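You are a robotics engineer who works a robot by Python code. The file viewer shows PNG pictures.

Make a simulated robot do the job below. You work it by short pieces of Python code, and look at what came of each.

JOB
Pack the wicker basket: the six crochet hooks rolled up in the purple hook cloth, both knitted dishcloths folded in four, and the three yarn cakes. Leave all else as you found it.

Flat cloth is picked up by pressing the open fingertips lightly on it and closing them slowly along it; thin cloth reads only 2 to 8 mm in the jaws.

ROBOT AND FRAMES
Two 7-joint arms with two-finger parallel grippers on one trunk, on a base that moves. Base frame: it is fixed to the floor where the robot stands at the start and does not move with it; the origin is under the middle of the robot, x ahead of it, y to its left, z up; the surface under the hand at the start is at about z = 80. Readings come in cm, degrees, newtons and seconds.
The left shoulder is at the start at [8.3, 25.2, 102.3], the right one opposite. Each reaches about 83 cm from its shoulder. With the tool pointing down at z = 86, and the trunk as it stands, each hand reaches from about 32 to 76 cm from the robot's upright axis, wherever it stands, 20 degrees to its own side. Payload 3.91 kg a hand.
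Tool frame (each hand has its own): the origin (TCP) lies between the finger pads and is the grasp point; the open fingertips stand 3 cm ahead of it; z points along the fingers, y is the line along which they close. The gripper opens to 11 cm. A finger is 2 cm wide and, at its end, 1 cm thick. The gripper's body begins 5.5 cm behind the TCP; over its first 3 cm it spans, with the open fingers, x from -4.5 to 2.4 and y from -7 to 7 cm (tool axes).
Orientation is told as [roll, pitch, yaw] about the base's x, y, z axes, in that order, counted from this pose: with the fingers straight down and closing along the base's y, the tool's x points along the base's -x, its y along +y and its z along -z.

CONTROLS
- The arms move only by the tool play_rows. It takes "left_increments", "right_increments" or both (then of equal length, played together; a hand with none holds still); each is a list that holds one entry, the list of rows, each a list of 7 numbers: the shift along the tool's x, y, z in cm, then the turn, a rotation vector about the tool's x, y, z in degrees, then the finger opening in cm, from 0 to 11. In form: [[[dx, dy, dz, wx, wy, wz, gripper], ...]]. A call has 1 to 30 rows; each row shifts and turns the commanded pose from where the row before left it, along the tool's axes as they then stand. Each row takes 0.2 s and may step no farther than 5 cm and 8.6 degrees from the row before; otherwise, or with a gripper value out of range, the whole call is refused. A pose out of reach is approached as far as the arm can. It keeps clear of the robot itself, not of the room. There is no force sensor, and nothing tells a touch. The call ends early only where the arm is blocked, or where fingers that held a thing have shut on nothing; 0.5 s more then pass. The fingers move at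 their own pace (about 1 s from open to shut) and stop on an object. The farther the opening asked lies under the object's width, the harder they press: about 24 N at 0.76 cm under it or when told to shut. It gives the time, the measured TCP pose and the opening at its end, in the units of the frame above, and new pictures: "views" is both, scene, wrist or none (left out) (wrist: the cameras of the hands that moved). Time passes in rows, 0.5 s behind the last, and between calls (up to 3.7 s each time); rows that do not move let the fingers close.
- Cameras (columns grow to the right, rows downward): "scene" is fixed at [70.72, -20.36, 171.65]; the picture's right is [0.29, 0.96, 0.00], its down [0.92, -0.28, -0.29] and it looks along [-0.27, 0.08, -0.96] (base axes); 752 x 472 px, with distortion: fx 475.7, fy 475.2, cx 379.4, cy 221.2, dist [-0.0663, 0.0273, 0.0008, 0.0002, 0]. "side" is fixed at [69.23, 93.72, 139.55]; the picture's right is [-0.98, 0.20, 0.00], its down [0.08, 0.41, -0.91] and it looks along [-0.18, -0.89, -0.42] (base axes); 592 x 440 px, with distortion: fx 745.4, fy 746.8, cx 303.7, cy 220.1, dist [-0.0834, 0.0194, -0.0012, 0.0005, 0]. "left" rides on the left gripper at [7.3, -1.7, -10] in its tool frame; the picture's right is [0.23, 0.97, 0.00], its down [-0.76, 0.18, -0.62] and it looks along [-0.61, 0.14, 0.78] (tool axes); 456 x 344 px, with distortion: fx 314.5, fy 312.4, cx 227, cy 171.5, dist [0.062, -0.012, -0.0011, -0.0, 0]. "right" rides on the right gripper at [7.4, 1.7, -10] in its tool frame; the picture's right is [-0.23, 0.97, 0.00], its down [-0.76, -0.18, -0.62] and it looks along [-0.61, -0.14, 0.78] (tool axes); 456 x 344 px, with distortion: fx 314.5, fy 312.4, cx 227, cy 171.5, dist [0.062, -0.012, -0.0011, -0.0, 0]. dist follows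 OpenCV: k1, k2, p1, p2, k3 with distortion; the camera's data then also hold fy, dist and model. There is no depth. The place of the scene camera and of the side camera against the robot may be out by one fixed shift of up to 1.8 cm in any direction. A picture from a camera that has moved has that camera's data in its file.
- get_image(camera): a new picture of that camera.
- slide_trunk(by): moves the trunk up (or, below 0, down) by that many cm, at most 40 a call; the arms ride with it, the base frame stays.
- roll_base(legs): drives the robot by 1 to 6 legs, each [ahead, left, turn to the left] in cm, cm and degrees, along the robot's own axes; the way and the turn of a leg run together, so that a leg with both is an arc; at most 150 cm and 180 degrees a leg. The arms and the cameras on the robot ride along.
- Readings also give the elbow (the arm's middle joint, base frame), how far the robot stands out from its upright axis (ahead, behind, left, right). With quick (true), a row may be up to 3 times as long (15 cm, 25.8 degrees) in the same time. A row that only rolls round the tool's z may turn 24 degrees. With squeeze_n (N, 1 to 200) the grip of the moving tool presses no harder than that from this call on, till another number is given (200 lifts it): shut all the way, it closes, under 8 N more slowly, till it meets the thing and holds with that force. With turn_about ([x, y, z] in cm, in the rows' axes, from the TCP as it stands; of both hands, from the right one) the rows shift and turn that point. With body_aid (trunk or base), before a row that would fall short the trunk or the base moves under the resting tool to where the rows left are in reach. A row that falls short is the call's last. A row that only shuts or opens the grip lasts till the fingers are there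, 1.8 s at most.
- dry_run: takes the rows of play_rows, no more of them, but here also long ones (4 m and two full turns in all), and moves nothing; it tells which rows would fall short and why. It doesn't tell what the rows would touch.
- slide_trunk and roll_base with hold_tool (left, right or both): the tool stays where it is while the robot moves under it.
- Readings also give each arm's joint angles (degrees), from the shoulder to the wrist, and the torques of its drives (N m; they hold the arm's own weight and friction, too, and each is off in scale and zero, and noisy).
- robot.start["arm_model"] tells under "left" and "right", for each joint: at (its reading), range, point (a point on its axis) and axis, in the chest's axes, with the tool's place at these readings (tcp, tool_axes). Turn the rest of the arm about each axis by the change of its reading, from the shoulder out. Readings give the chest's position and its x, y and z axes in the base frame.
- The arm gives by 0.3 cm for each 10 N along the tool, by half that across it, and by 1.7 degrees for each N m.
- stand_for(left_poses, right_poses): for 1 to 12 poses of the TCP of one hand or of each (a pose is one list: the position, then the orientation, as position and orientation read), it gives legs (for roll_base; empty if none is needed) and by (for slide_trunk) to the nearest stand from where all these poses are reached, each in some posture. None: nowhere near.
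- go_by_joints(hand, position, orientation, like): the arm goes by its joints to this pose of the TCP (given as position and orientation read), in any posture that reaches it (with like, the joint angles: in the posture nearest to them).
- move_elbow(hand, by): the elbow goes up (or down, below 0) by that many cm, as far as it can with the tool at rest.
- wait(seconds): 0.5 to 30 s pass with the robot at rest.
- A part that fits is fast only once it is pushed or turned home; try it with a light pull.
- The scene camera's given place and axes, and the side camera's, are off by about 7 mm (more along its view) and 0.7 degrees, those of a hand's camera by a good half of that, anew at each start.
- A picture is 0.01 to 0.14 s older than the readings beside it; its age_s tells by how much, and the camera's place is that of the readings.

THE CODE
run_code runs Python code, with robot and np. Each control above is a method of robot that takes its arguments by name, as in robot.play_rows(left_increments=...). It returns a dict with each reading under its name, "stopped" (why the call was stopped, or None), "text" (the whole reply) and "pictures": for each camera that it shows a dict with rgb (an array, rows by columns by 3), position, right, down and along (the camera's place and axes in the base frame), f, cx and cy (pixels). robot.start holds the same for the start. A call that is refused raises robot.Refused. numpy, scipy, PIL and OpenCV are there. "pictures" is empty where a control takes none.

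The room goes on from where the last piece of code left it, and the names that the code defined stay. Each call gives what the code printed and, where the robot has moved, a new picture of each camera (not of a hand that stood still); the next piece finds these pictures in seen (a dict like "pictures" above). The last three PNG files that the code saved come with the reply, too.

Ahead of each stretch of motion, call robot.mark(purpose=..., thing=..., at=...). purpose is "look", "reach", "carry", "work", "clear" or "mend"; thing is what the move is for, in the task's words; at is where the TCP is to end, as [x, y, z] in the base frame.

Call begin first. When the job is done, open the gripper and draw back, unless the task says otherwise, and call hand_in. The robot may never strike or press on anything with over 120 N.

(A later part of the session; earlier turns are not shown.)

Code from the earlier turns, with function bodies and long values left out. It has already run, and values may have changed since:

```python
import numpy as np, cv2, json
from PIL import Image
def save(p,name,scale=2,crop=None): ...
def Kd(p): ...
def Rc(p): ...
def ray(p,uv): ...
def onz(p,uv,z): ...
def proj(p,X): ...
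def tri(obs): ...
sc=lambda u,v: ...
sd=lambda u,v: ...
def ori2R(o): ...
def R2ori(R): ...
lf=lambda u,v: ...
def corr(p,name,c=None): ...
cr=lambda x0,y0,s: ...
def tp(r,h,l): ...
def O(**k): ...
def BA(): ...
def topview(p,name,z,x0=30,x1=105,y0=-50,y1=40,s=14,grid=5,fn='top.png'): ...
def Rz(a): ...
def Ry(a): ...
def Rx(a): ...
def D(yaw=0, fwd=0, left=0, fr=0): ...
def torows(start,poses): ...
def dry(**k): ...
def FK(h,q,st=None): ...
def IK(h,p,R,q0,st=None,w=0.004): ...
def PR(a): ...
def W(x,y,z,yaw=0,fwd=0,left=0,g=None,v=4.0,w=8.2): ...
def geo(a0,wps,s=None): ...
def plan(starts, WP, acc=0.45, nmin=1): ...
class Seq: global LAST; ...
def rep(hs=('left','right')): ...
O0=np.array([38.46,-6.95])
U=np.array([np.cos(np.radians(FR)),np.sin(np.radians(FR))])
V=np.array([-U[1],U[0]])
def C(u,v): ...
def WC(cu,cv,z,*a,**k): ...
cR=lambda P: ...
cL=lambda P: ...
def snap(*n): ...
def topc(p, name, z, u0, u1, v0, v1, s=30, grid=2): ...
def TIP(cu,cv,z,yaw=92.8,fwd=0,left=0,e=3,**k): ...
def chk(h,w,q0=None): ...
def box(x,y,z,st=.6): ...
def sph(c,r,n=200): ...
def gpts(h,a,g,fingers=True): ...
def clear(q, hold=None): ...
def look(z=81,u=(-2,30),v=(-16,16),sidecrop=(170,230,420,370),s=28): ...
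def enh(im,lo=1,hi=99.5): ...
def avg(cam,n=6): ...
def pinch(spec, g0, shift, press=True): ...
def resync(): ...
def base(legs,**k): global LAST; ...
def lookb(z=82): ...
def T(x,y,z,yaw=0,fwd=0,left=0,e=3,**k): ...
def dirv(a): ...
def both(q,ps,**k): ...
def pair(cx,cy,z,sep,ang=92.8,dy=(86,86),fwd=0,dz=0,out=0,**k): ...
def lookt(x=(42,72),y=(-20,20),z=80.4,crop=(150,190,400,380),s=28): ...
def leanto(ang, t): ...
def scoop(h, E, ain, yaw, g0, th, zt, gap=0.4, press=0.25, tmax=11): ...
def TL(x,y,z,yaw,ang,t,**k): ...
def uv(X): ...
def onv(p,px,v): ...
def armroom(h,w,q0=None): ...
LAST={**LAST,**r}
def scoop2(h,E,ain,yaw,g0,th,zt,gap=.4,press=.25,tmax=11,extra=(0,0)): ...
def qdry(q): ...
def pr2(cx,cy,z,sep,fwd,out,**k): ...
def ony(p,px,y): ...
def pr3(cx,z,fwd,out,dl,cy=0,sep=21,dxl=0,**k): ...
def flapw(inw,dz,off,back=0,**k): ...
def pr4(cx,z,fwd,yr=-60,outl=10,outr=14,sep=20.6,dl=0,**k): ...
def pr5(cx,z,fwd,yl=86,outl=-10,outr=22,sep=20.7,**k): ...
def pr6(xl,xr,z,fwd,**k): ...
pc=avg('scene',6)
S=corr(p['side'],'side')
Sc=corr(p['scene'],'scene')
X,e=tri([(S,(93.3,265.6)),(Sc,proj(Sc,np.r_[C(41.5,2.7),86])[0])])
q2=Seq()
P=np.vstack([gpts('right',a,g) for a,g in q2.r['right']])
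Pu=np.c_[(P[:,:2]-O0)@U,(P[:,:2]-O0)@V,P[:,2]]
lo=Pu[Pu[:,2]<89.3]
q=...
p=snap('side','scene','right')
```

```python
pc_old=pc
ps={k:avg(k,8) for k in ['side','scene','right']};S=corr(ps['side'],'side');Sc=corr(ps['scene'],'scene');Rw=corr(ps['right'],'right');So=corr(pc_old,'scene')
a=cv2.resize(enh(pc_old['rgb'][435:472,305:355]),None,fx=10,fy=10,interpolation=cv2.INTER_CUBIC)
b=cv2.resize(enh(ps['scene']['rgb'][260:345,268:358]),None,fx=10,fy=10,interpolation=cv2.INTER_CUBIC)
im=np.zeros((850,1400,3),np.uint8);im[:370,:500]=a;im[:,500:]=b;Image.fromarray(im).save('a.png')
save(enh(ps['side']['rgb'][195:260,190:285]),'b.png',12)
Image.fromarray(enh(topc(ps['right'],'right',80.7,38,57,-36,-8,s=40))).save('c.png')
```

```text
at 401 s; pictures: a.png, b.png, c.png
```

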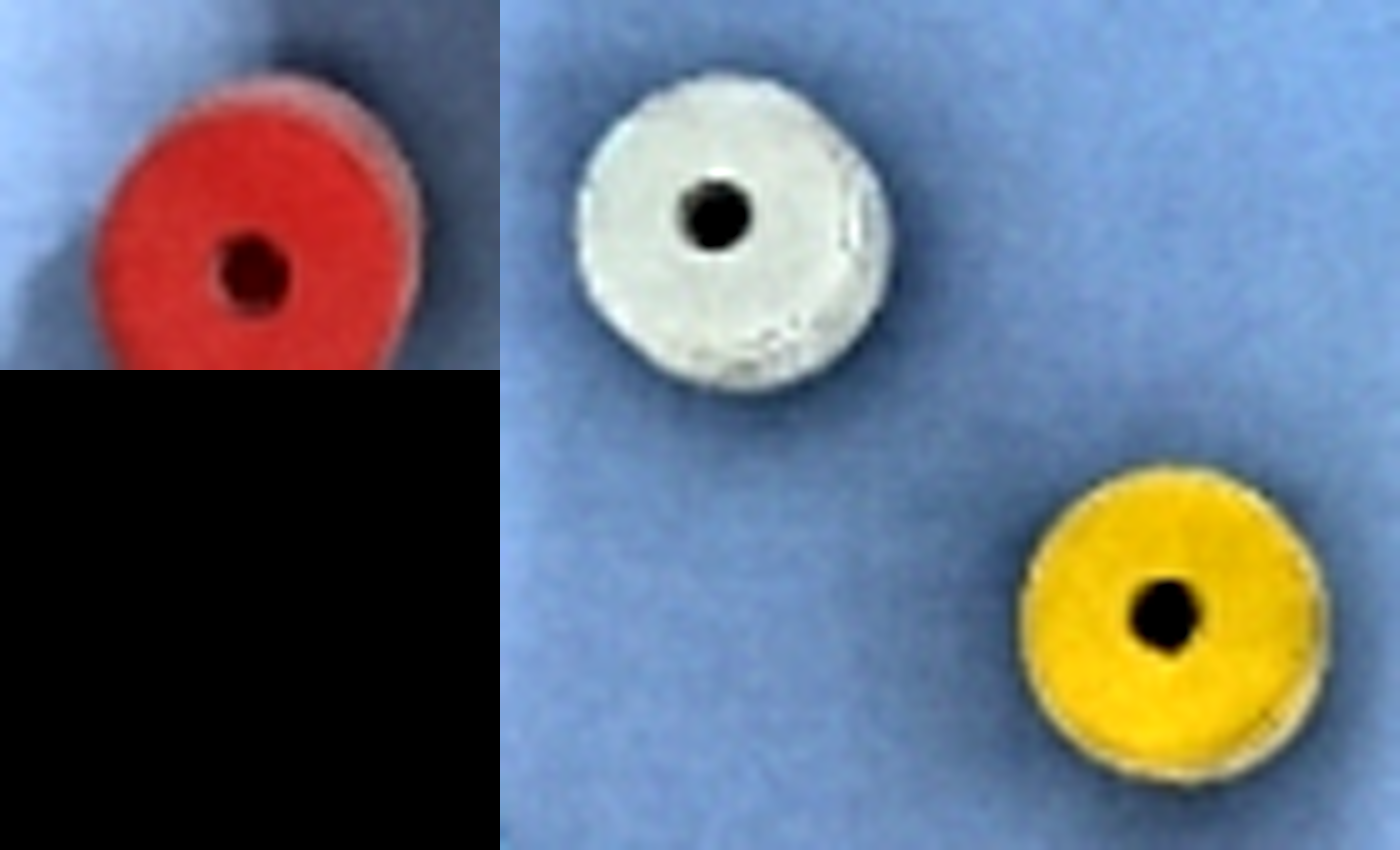

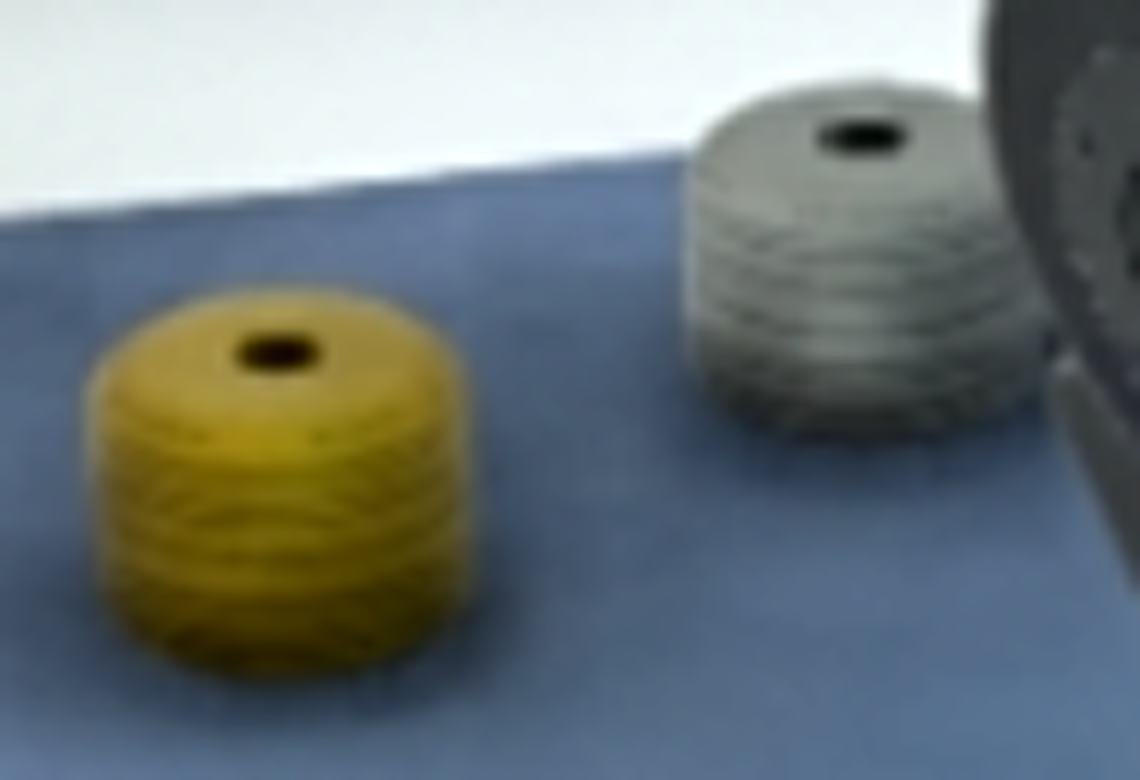

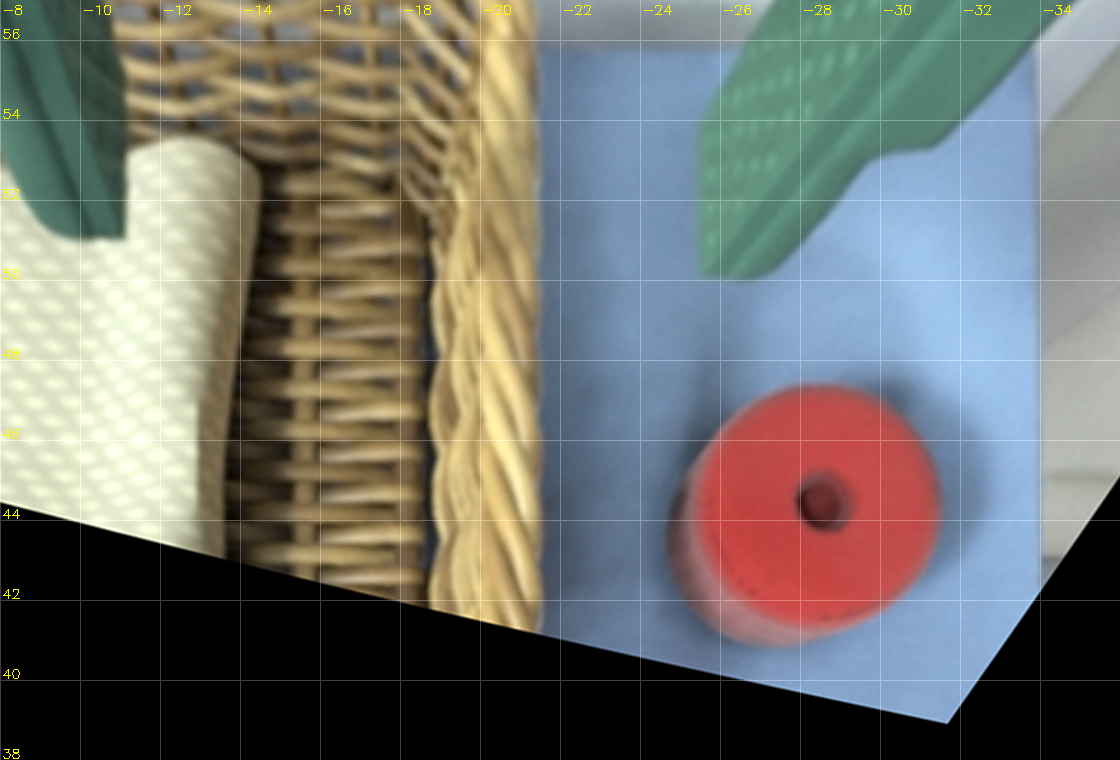

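```python
R_,e=tri([(So,(329.8,461.9)),(Rw,(87.5,70.0))]);print('red',R_,uv(R_),e,onz(Rw,(87.5,70),84.3),onz(So,(329.8,461.9),84.3))
G_,e=tri([(Sc,(289.0,281.0)),(S,(261.5,205.9))]);print('grey',G_,uv(G_),e)
Y_,e=tri([(Sc,(334.0,321.1)),(S,(212.8,224.0))]);print('yellow',Y_,uv(Y_),e)
print('dia',np.linalg.norm(ony(S,(197,232),Y_[1])-ony(S,(228.8,232),Y_[1])))
print(robot.start['arm_model']['right'])
```

```text
red [ 83.4  -32.36  83.65] [ 43.6 -27.6  83.7] [0.06, 0.06] [ 83.27 -32.11  84.3 ] [ 83.26 -32.3   84.3 ]
grey [ 50.98 -31.62  84.34] [ 11.3 -25.3  84.3] [0.02, 0.02]
yellow [ 60.54 -25.42  84.29] [ 21.2 -19.5  84.3] [0.03, 0.03]
dia 5.62227711874824
{'at': [148.83, 56.38, -98.36, 105.0, 105.97, -98.09, 49.07], 'range': [[-66.0, 170.0], [-23.0, 147.0], [-147.0, 147.0], [2.0, 144.0], [-164.0, 164.0], [-115.0, 115.0], [-172.0, 172.0]], 'point': [[2.0, -18.2, 0.0], [2.0, -25.2, 0.0], [4.86, -33.51, 4.73], [13.19, -51.27, 17.65], [18.95, -45.94, 24.29], [28.51, -30.38, 34.44], [31.63, -30.39, 29.91]], 'axis': [[0.0, -1.0, 0.0], [0.8556, 0.0, -0.5176], [0.2866, -0.8327, 0.4737], [-0.7839, 0.0805, 0.6156], [0.4579, 0.7446, 0.4857], [0.6188, -0.6592, 0.4272], [0.5675, -0.0009, -0.8234]], 'slides': [False, False, False, False, False, False, False], 'tcp': [39.3, -30.4, 18.79], 'tool_axes': [[-0.8234, 0.0053, -0.5675], [0.0048, 1.0, 0.0023], [0.5675, -0.0009, -0.8234]]}
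at 401 s; pictures: none, as the robot has not moved
```

```python
def rimd(q,h='right',cake=None):
    # least distance of the gripper (and a held cake) to the rim tube
    us=np.linspace(32,54.6,60);vs=np.linspace(-20,14,80)
    Rm=np.vstack([np.c_[us,0*us-20],np.c_[us,0*us+14],np.c_[0*vs+31.9,vs],np.c_[0*vs+54.6,vs]]);Rm=np.c_[Rm,np.full(len(Rm),87.7)]
    from scipy.spatial import cKDTree
    t=cKDTree(Rm);out=[]
    for a,g in q.r[h]:
        P=gpts(h,a,g if cake is None else 5.6)
        if cake is not None:
            th=np.linspace(0,6.28,24);P=np.vstack([P]+[np.c_[2.8*np.cos(th),2.8*np.sin(th),0*th+3+cake-k]@PR(a).T+a[:3] for k in (0,1,2,3,4.3)])
        Pu=np.c_[(P[:,:2]-O0)@U,(P[:,:2]-O0)@V,P[:,2]];out.append(t.query(Pu)[0].min()-.75)
    return np.round(out,1)
RX,RY=83.28,-32.25
q=Seq().go('right',T(83.6,-29.8,92,2.8,0,-3,g=7.4,v=2.4),T(RX,RY,88,2.8,0,0,v=2.0),T(RX,RY,84,2.8,0,0,v=2.0),T(RX,RY,81.3,2.8,0,0,v=1.4))
print(rimd(q));assert q.dry() and rimd(q).min()>.7
robot.mark(purpose='reach',thing='red yarn cake',at=[RX,RY,84.3])
q.run()
q=Seq().ramp('right',[4.0,4.0]);q.run(squeeze_n=7)
p=snap('side','right');save(enh(p['right']['rgb']),'c.png',2)
```

```text
[6.1 5.4 4.1 2.9 2.2 2.  1.5 1.5 1.5 1.5]
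dry 10 every row is in reach
t=403.2 right cmd [ 83.28 -32.25  84.3    2.8    0.     0.  ] err [ 0.07  0.03 -0.01] [-0.1  -0.01  0.2 ] open 7.38 q [126  38 -92  63  92 -90  23] tq [19.77, 0.21, 7.17, -0.36, -0.12, 0.03, -0.07]
t=405.2 right cmd [ 83.28 -32.25  84.3    2.8    0.     0.  ] err [ 0.06  0.02 -0.01] [-0.1  -0.01  0.2 ] open 5.46 q [126  38 -92  63  92 -90  23] tq [19.84, 0.0, 7.23, -0.43, 0.02, -0.06, -0.12]
at 405 s; pictures: scene, right, side, c.png
```

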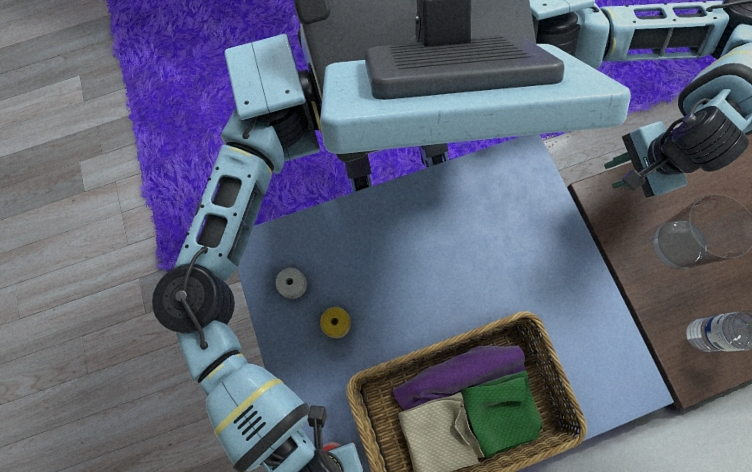

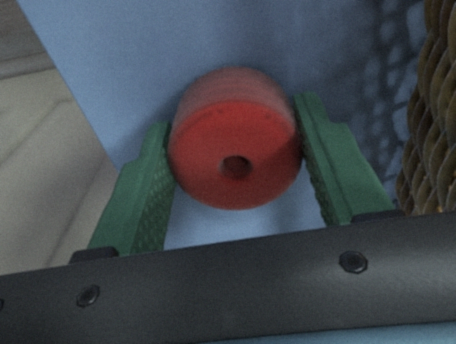

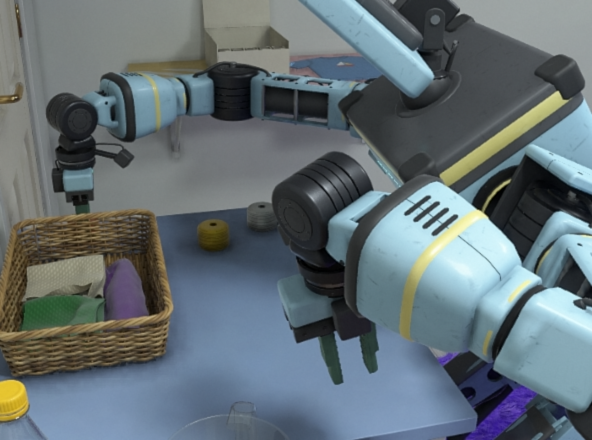

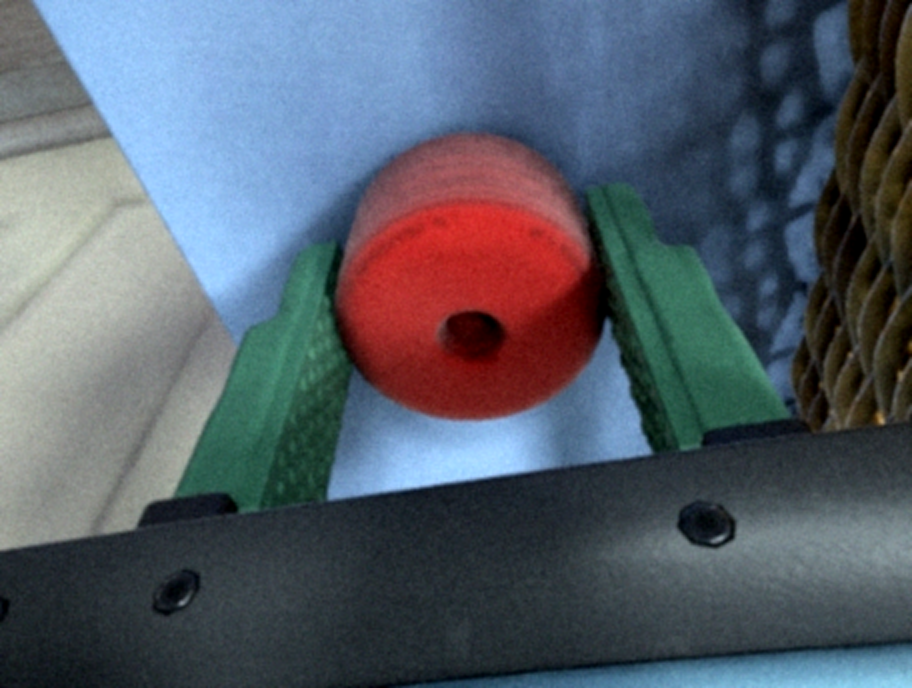

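```python
def redpath(u,v,f,l,z=83.3):
    return Seq().go('right',T(RX,RY,86,2.8,0,0,v=2.0),T(RX,RY+.3,90.5,2.8,0,0,v=2.4),TIP(44.2,-23,93.2,2.8,f*.3,l*.3,v=2.6),TIP(45.8,-10,93,2.8,f*.8,l*.8,v=3),TIP(u-.3,v-2,89.5,2.8,f,l,v=2.6),TIP(u,v,86,2.8,f,l,v=1.8),TIP(u,v,z,2.8,f,l,v=1.0))
for c in [(48,2.8,0,0),(48,2.8,-3,-2),(48,2.8,-5,-2),(48,2.8,-7,-3),(47,2.5,-3,-2)]:
    q=redpath(*c);ok,t_=qdry(q);print(c,ok,t_[:230],rimd(q,cake=1.3).min())
```

```text
(48, 2.8, 0, 0) False dry 22 right hand would fall short: row 17, 18 (row 17: the arm would meet the robot's body; short by 1.2 cm and 0.0 degrees; the last pose is in reach with the trunk moved by -5.0 cm; with body_aid the robot looks for a place fro 2.3
(48, 2.8, -3, -2) True dry 22 every row is in reach
 2.3
(48, 2.8, -5, -2) True dry 22 every row is in reach
 2.3
(48, 2.8, -7, -3) True dry 22 every row is in reach
 2.3
(47, 2.5, -3, -2) True dry 22 every row is in reach
 2.3
at 405 s; pictures: scene, side
```

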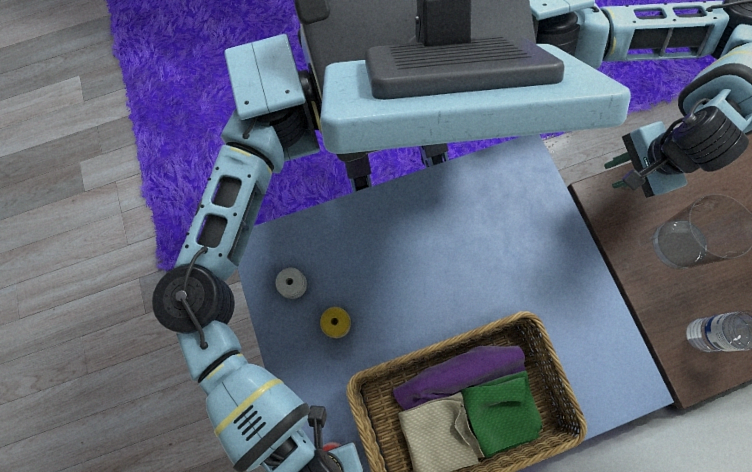

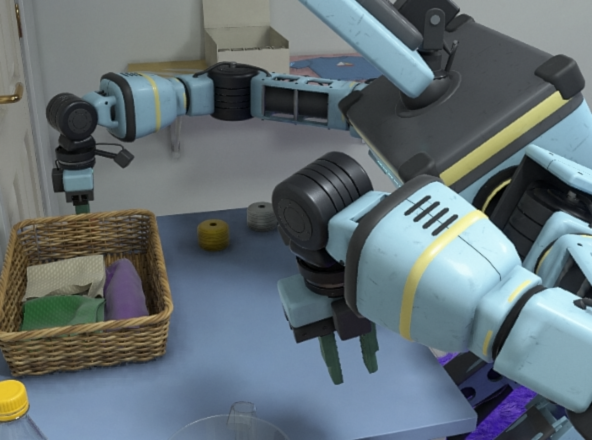

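```python
q=redpath(48,3.0,-4,-2,83.2);assert q.dry() and min(clear(q))>1
robot.mark(purpose='carry',thing='red yarn cake to the basket',at=q.r['right'][-1][0][:3].round(1).tolist())
q.run(squeeze_n=7)
p=snap('side','scene','right')
save(enh(p['side']['rgb'][180:380,0:200]),'b.png',5);save(enh(p['right']['rgb']),'c.png',2)
```

```text
dry 22 every row is in reach
hands apart min 30.4 at row 17; lowest left 91.4 right 82.2
t=410.0 right cmd [86.05 -1.72 86.19  2.8  -4.   -2.  ] err [ 0.07  0.03 -0.05] [-0.21  0.19 -0.01] open 5.46 q [128  -5 -93  33  94 -87  36] tq [21.24, -0.36, 4.96, -0.94, -0.02, 0.07, -0.1]
at 410 s; pictures: scene, right, side, b.png, c.png
```

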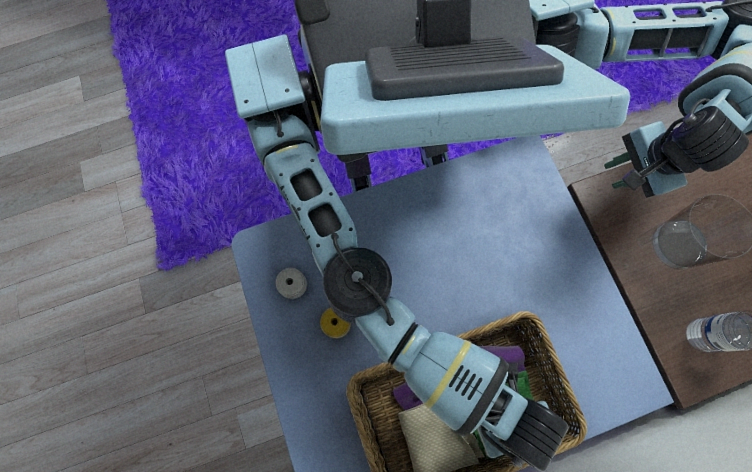

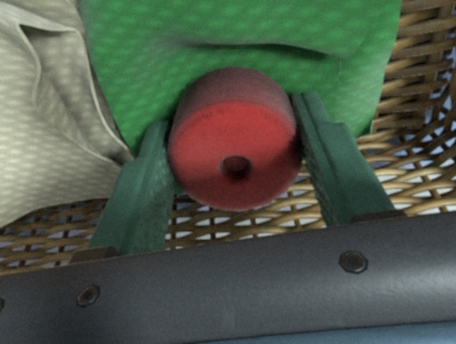

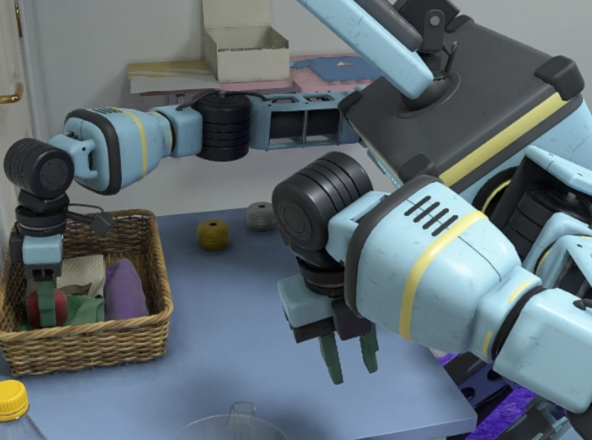

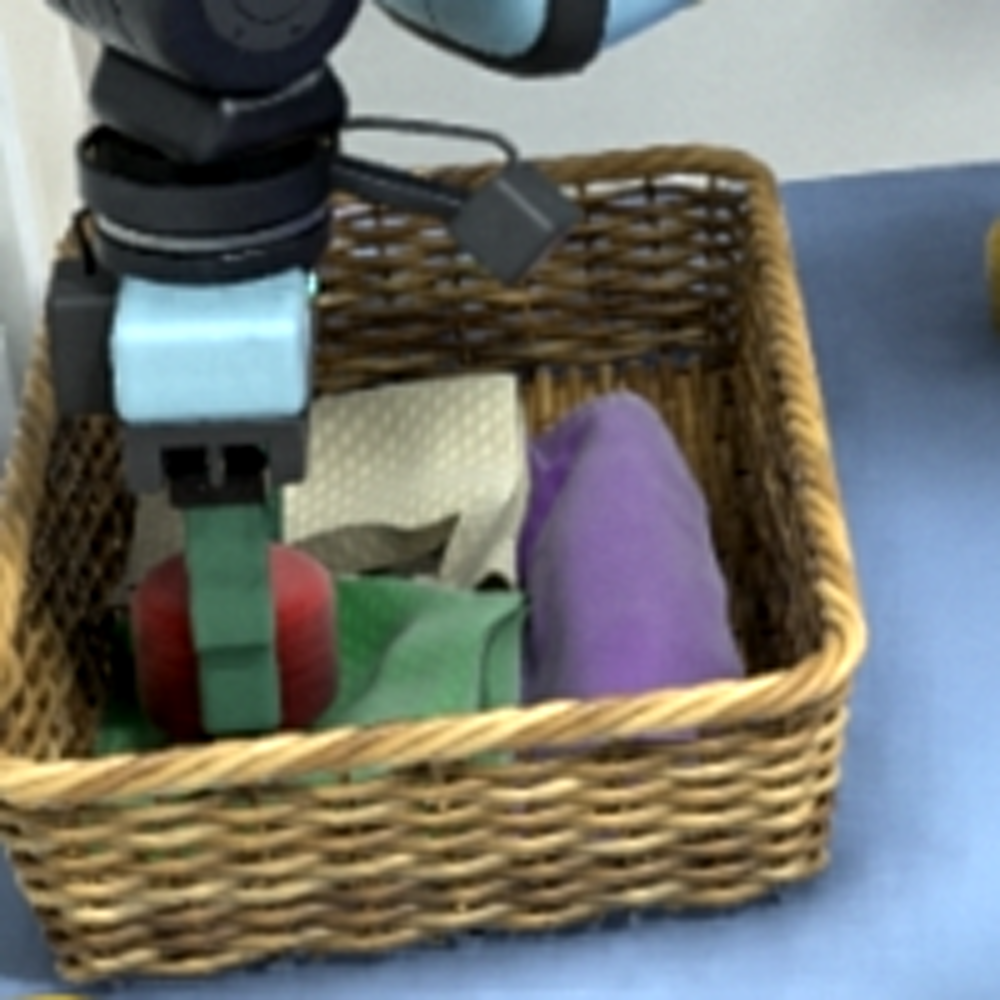

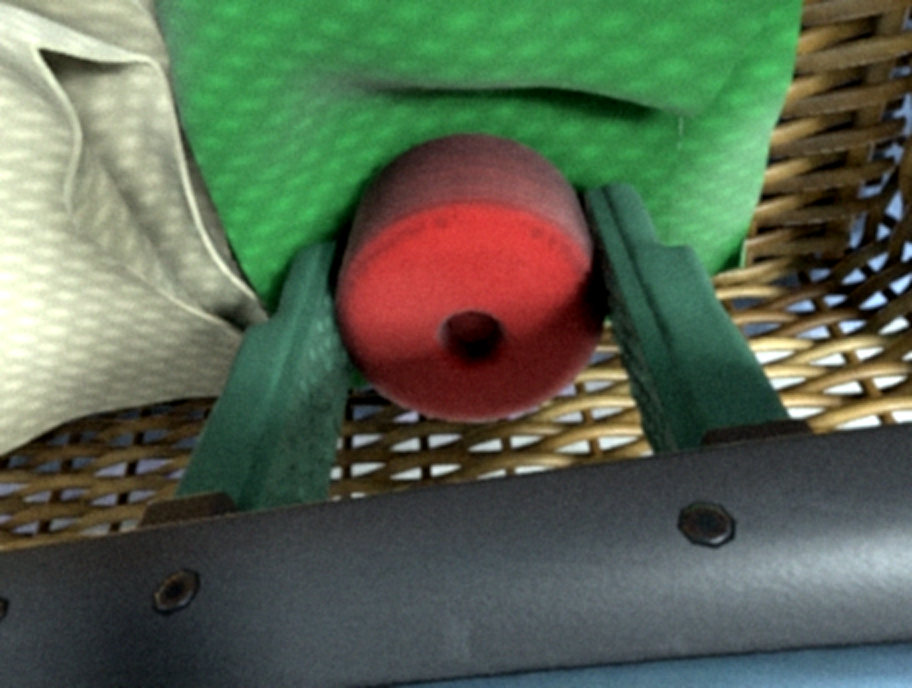

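```python
YX,YY=60.54,-25.42
q=Seq().ramp('right',[7.2]).go('right',TIP(47.8,2.9,87,2.8,-4,-2,v=1.6),TIP(46.5,1.5,91.5,2.8,-4,-3,v=2.4))
n=len(q.r['right'])
q.go('right',TIP(40,-4,94,2.8,-3,-2,g=7.6,v=3.4),TIP(27,-16,92.5,2.8,0,0,v=3.6),T(YX,YY,87.5,2.8,0,0,v=2.4))
print(rimd(q));assert q.dry() and min(clear(q))>1
q1=Seq();q1.r['right']=q.r['right'][:n];rest=q.r['right'][n:]
robot.mark(purpose='clear',thing='red yarn cake',at=q1.r['right'][-1][0][:3].round(1).tolist())
q1.run()
robot.mark(purpose='reach',thing='yellow yarn cake',at=[YX,YY,84.3])
q2=Seq();q2.r['right']=rest;q2.run()
p=snap('side','scene','right')
save(enh(p['side']['rgb'][180:380,0:200]),'b.png',5);save(enh(p['right']['rgb']),'c.png',2)
Image.fromarray(enh(topc(p['scene'],'scene',82,29,57,-22,16,s=28))).save('a.png')
```

```text
[ 5.1  5.1  5.1  5.1  5.5  6.7  7.2  7.9 10.1  9.7  7.8  6.2  5.2  4.8
  4.9  5.7  6.4  7.2  8.4  9. ]
dry 20 every row is in reach
hands apart min 30.0 at row 4; lowest left 91.4 right 83.0
t=412.0 right cmd [84.63 -3.35 94.49  2.8  -4.   -3.  ] err [-0.02 -0.   -0.03] [-0.39 -0.12 -0.13] open 7.16 q [135   1 -88  42  95 -94  40] tq [21.27, 0.15, 5.72, -1.06, 0.07, -0.04, -0.15]
t=415.0 right cmd [ 60.54 -25.42  90.5    2.8    0.     0.  ] err [ 0.01  0.02 -0.01] [0. 0. 0.] open 7.57 q [133  59 -87 125 100 -96  64] tq [12.11, -1.19, 6.88, -1.32, -0.02, 0.03, -0.09]
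at 415 s; pictures: scene, right, side, b.png, c.png, a.png
```

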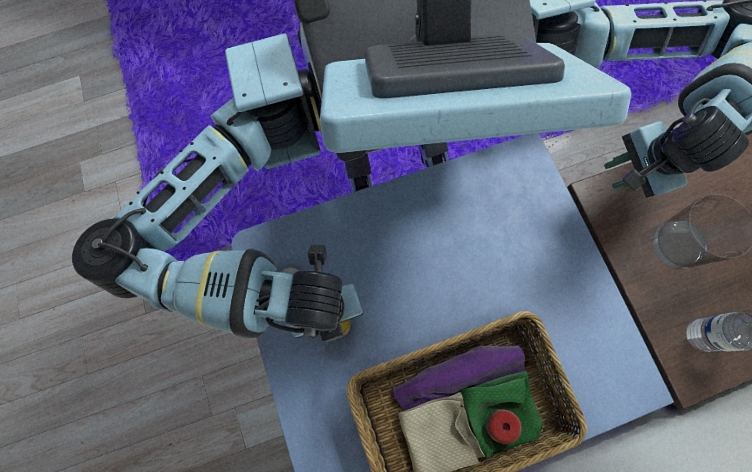

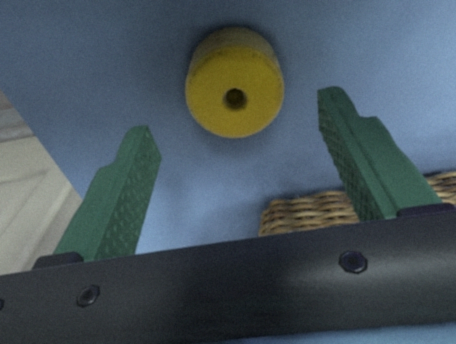

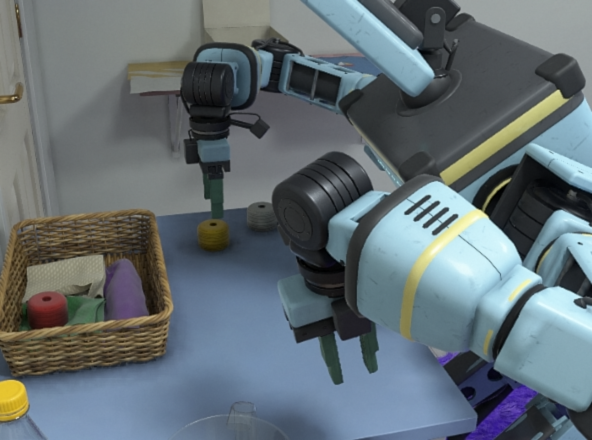

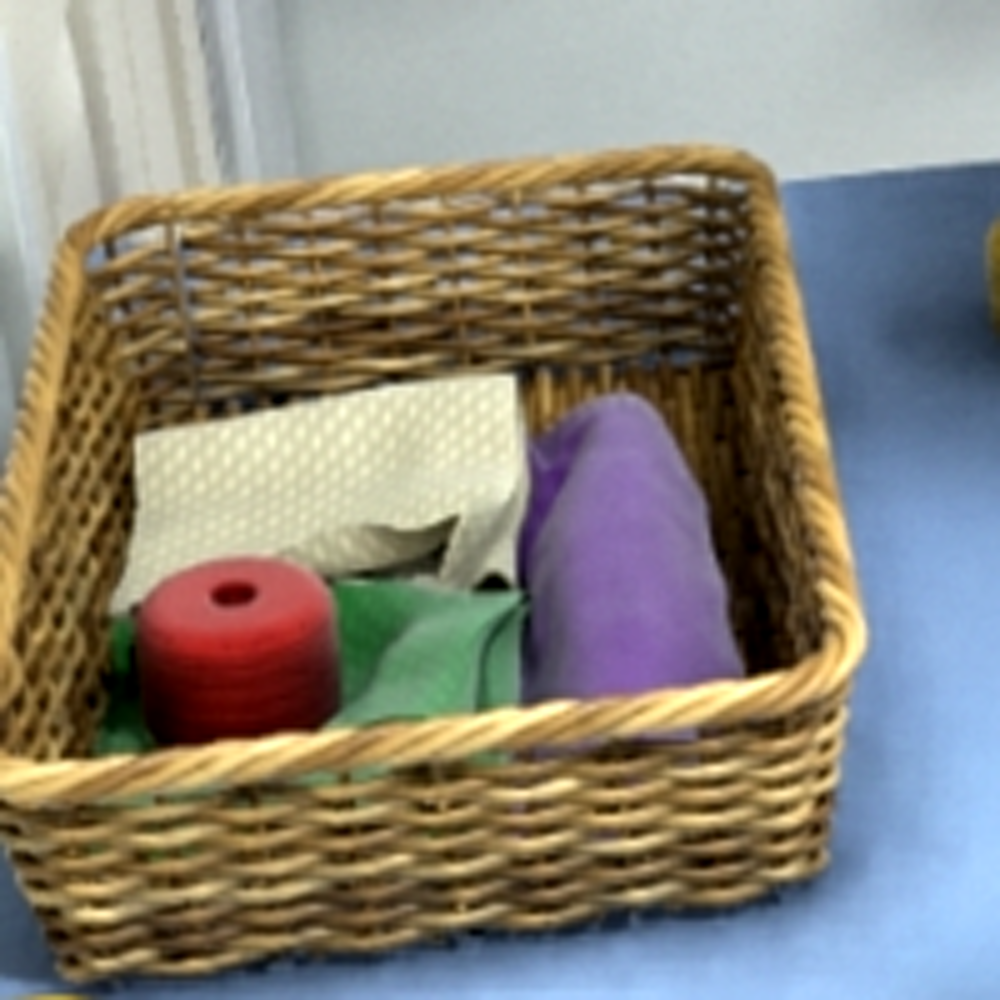

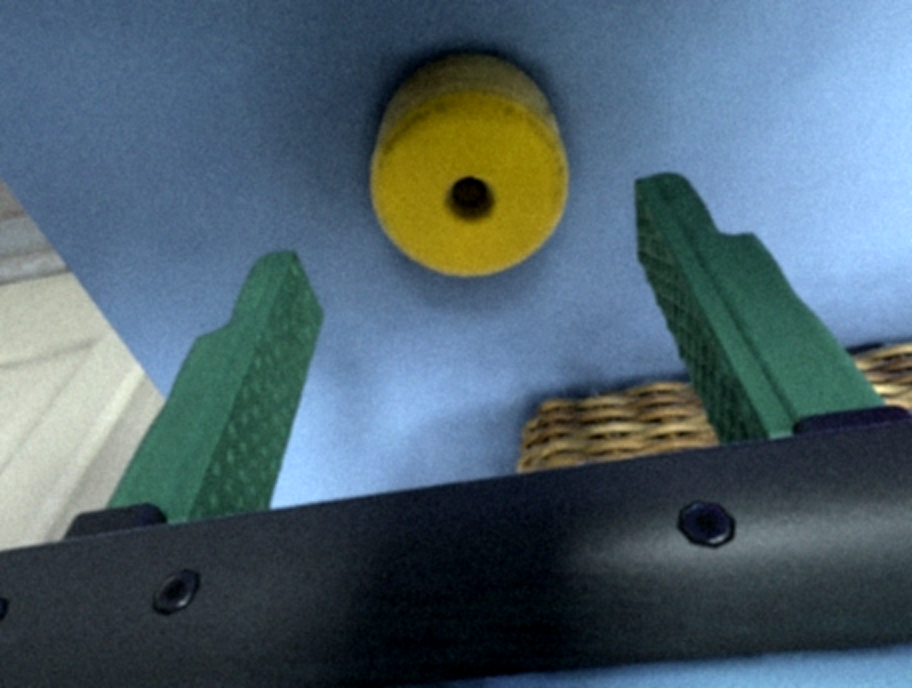

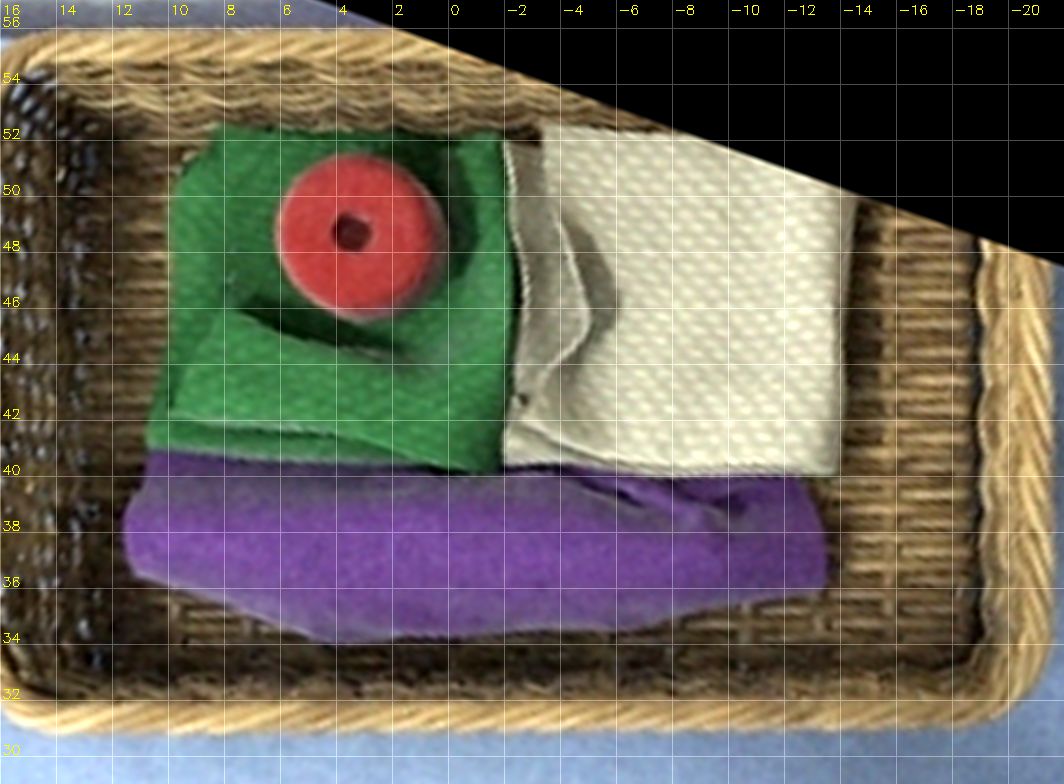

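```python
X=onz(corr(p['right'],'right'),(234.8,99.2),84.3);print(X)
assert np.hypot(X[0]-YX,X[1]-YY)<.8
YX,YY=(X[0]+YX)/2,(X[1]+YY)/2
q=Seq().go('right',T(YX,YY,84,2.8,0,0,v=2.0),T(YX,YY,81.3,2.8,0,0,v=1.4));assert q.dry()
q.run()
Seq().ramp('right',[4.0,4.0]).run(squeeze_n=7)
assert 5.1<LAST['right_opening']<5.9
q=Seq().go('right',T(YX,YY,85.5,2.8,0,0,v=2.0),TIP(23.5,-18.5,90.5,2.8,0,0,v=2.6),TIP(29,-16.3,93.2,2.8,0,0,v=3),TIP(41,-11.8,92.6,2.8,0,0,v=3),TIP(47.2,-9.9,89,2.8,0,0,v=2.5),TIP(48,-9.6,85.6,2.8,0,0,v=1.7),TIP(48,-9.6,83.1,2.8,0,0,v=1.0))
print(rimd(q,cake=1.3));assert q.dry() and rimd(q,cake=1.3).min()>1.5
robot.mark(purpose='carry',thing='yellow yarn cake to the basket',at=q.r['right'][-1][0][:3].round(1).tolist())
q.run(squeeze_n=7)
p=snap('side','scene','right')
save(enh(p['side']['rgb'][180:380,0:200]),'b.png',5);save(enh(p['right']['rgb']),'c.png',2)
```

```text
[ 60.7 -25.3  84.3]
dry 5 every row is in reach
t=416.3 right cmd [ 60.62 -25.36  84.3    2.8    0.     0.  ] err [ 0.04 -0.01 -0.01] [-0.1 -0.  -0. ] open 7.57 q [128  60 -93 126  92 -89  64] tq [11.9, -1.03, 7.3, -0.92, -0.03, -0.03, -0.14]
t=418.3 right cmd [ 60.62 -25.36  84.3    2.8    0.     0.  ] err [ 0.05 -0.01 -0.01] [-0.1 -0.  -0. ] open 5.44 q [128  60 -93 126  92 -89  64] tq [12.93, -0.56, 7.25, -0.17, -0.02, 0.07, -0.06]
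[6.8 7.2 7.1 6.3 5.1 3.9 3.5 3.4 3.4 3.6 5.1 5.9 5.9 5.4 3.8 3.3 3.1 3.1
 3.2 3.4]
dry 20 every row is in reach
t=422.7 right cmd [ 86.87 -14.19  86.1    2.8    0.     0.  ] err [ 0.08 -0.03 -0.04] [ 0.09  0.1  -0.  ] open 5.44 q [128  10 -92  42  93 -91  29] tq [22.14, -0.07, 5.27, -0.36, 0.04, 0.03, -0.13]
at 423 s; pictures: scene, right, side, b.png, c.png
```

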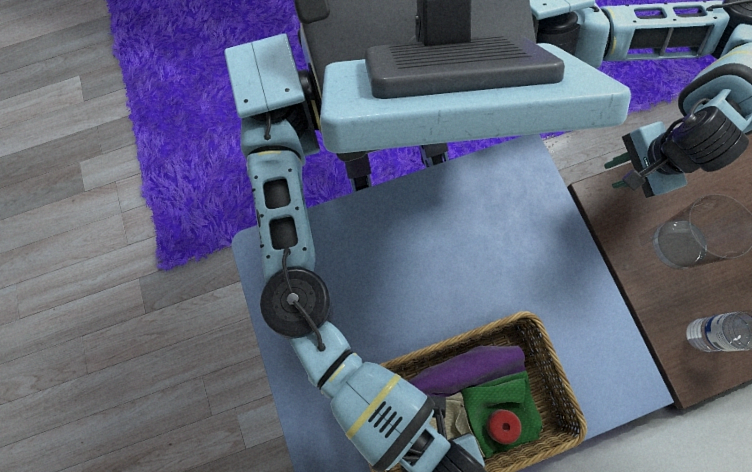

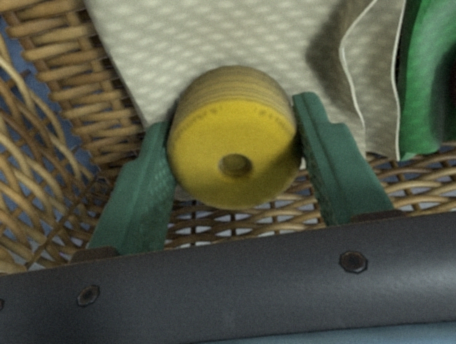

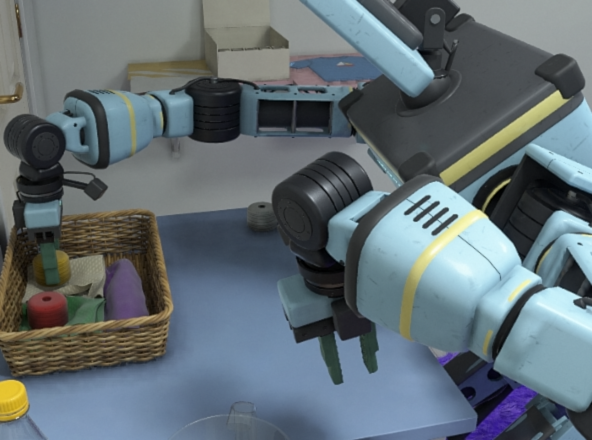

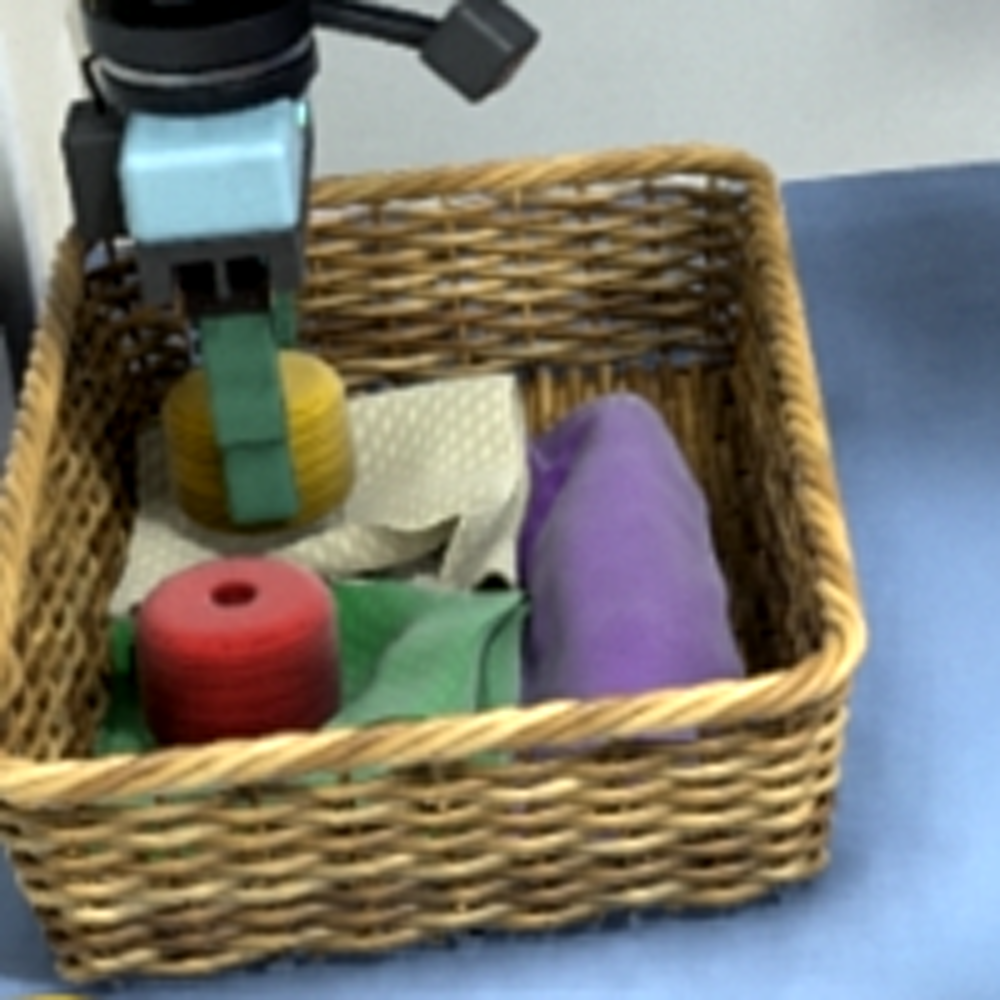

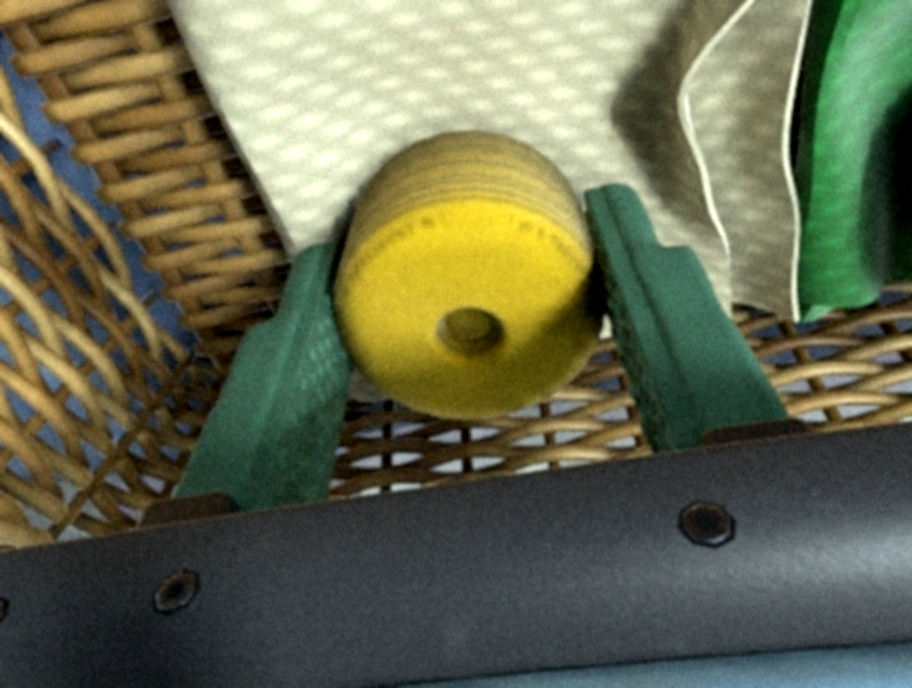

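```python
GX,GY=51.05,-31.57
def togrey(f):
    q=Seq().ramp('right',[7.0]).go('right',TIP(47.8,-9.7,87,2.8,0,0,v=1.6),TIP(46.5,-10.2,91,2.8,0,0,v=2.4));n=len(q.r['right'])
    q.go('right',TIP(37.5,-13.5,93.5,12,0,0,g=7.6,v=3.2));m=len(q.r['right'])
    q.go('right',TIP(24,-20,93,50,f*.5,0,v=3.4),TIP(14,-24.4,90.5,85,f,0,v=3),T(GX,GY,87.5,92.8,f,0,v=2.0));k=len(q.r['right'])
    q.go('right',T(GX,GY,81.4,92.8,f,0,v=2))
    return q,n,m,k
for f in (0,3,6,9):
    q,n,m,k=togrey(f);ok,t_=qdry(q);print(f,ok,t_[:300])
    armroom('right',T(GX,GY,81.4,92.8,f,0))
    if ok: break
assert ok;print(rimd(q))
rowsG=q.r['right']
q1=Seq();q1.r['right']=rowsG[:n]
robot.mark(purpose='clear',thing='yellow yarn cake',at=rowsG[n-1][0][:3].round(1).tolist())
q1.run()
robot.mark(purpose='reach',thing='grey yarn cake',at=[GX,GY,84.3])
q2=Seq();q2.r['right']=rowsG[n:m];q2.run()
pr=avg('right',6);p=snap('side','scene')
save(enh(p['side']['rgb'][180:380,0:200]),'b.png',5);save(enh(pr['rgb']),'c.png',2)
Image.fromarray(enh(topc(pr,'right',81.0,31,49,-23,-5,s=50))).save('a.png')
```

```text
0 True dry 30 every row is in reach

right err 0.25 q [128.  81. -91. 143.  93. -91. -30.] elbow [ 35. -58. 103.] wrist [ 51. -32. 103.] axis-jug 71.4 bottle 77.2
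[ 4.7  4.6  4.6  4.7  5.   5.3  5.5  5.1  4.9  4.9  5.1  5.3  5.2  5.
  4.9  4.8  5.3  6.4  7.7  9.2 10.8 12.6 14.  14.8 15.2 15.1 14.7 14.1
 13.7 13.6]
t=424.7 right cmd [ 85.4  -14.87  94.     2.8    0.     0.  ] err [-0.03 -0.    0.02] [ 0.09  0.1  -0.  ] open 7.04 q [134  13 -88  47  94 -99  32] tq [21.85, -0.23, 6.12, -0.93, 0.13, -0.08, -0.15]
t=426.2 right cmd [ 76.57 -18.6   96.5   12.     0.     0.  ] err [ 0.05 -0.02 -0.02] [0.17 0.14 0.1 ] open 7.63 q [ 137   32  -87   81  100 -101   38] tq [17.93, -1.68, 7.45, -1.36, 0.14, -0.02, -0.12]
at 426 s; pictures: scene, right, side, b.png, c.png, a.png
```

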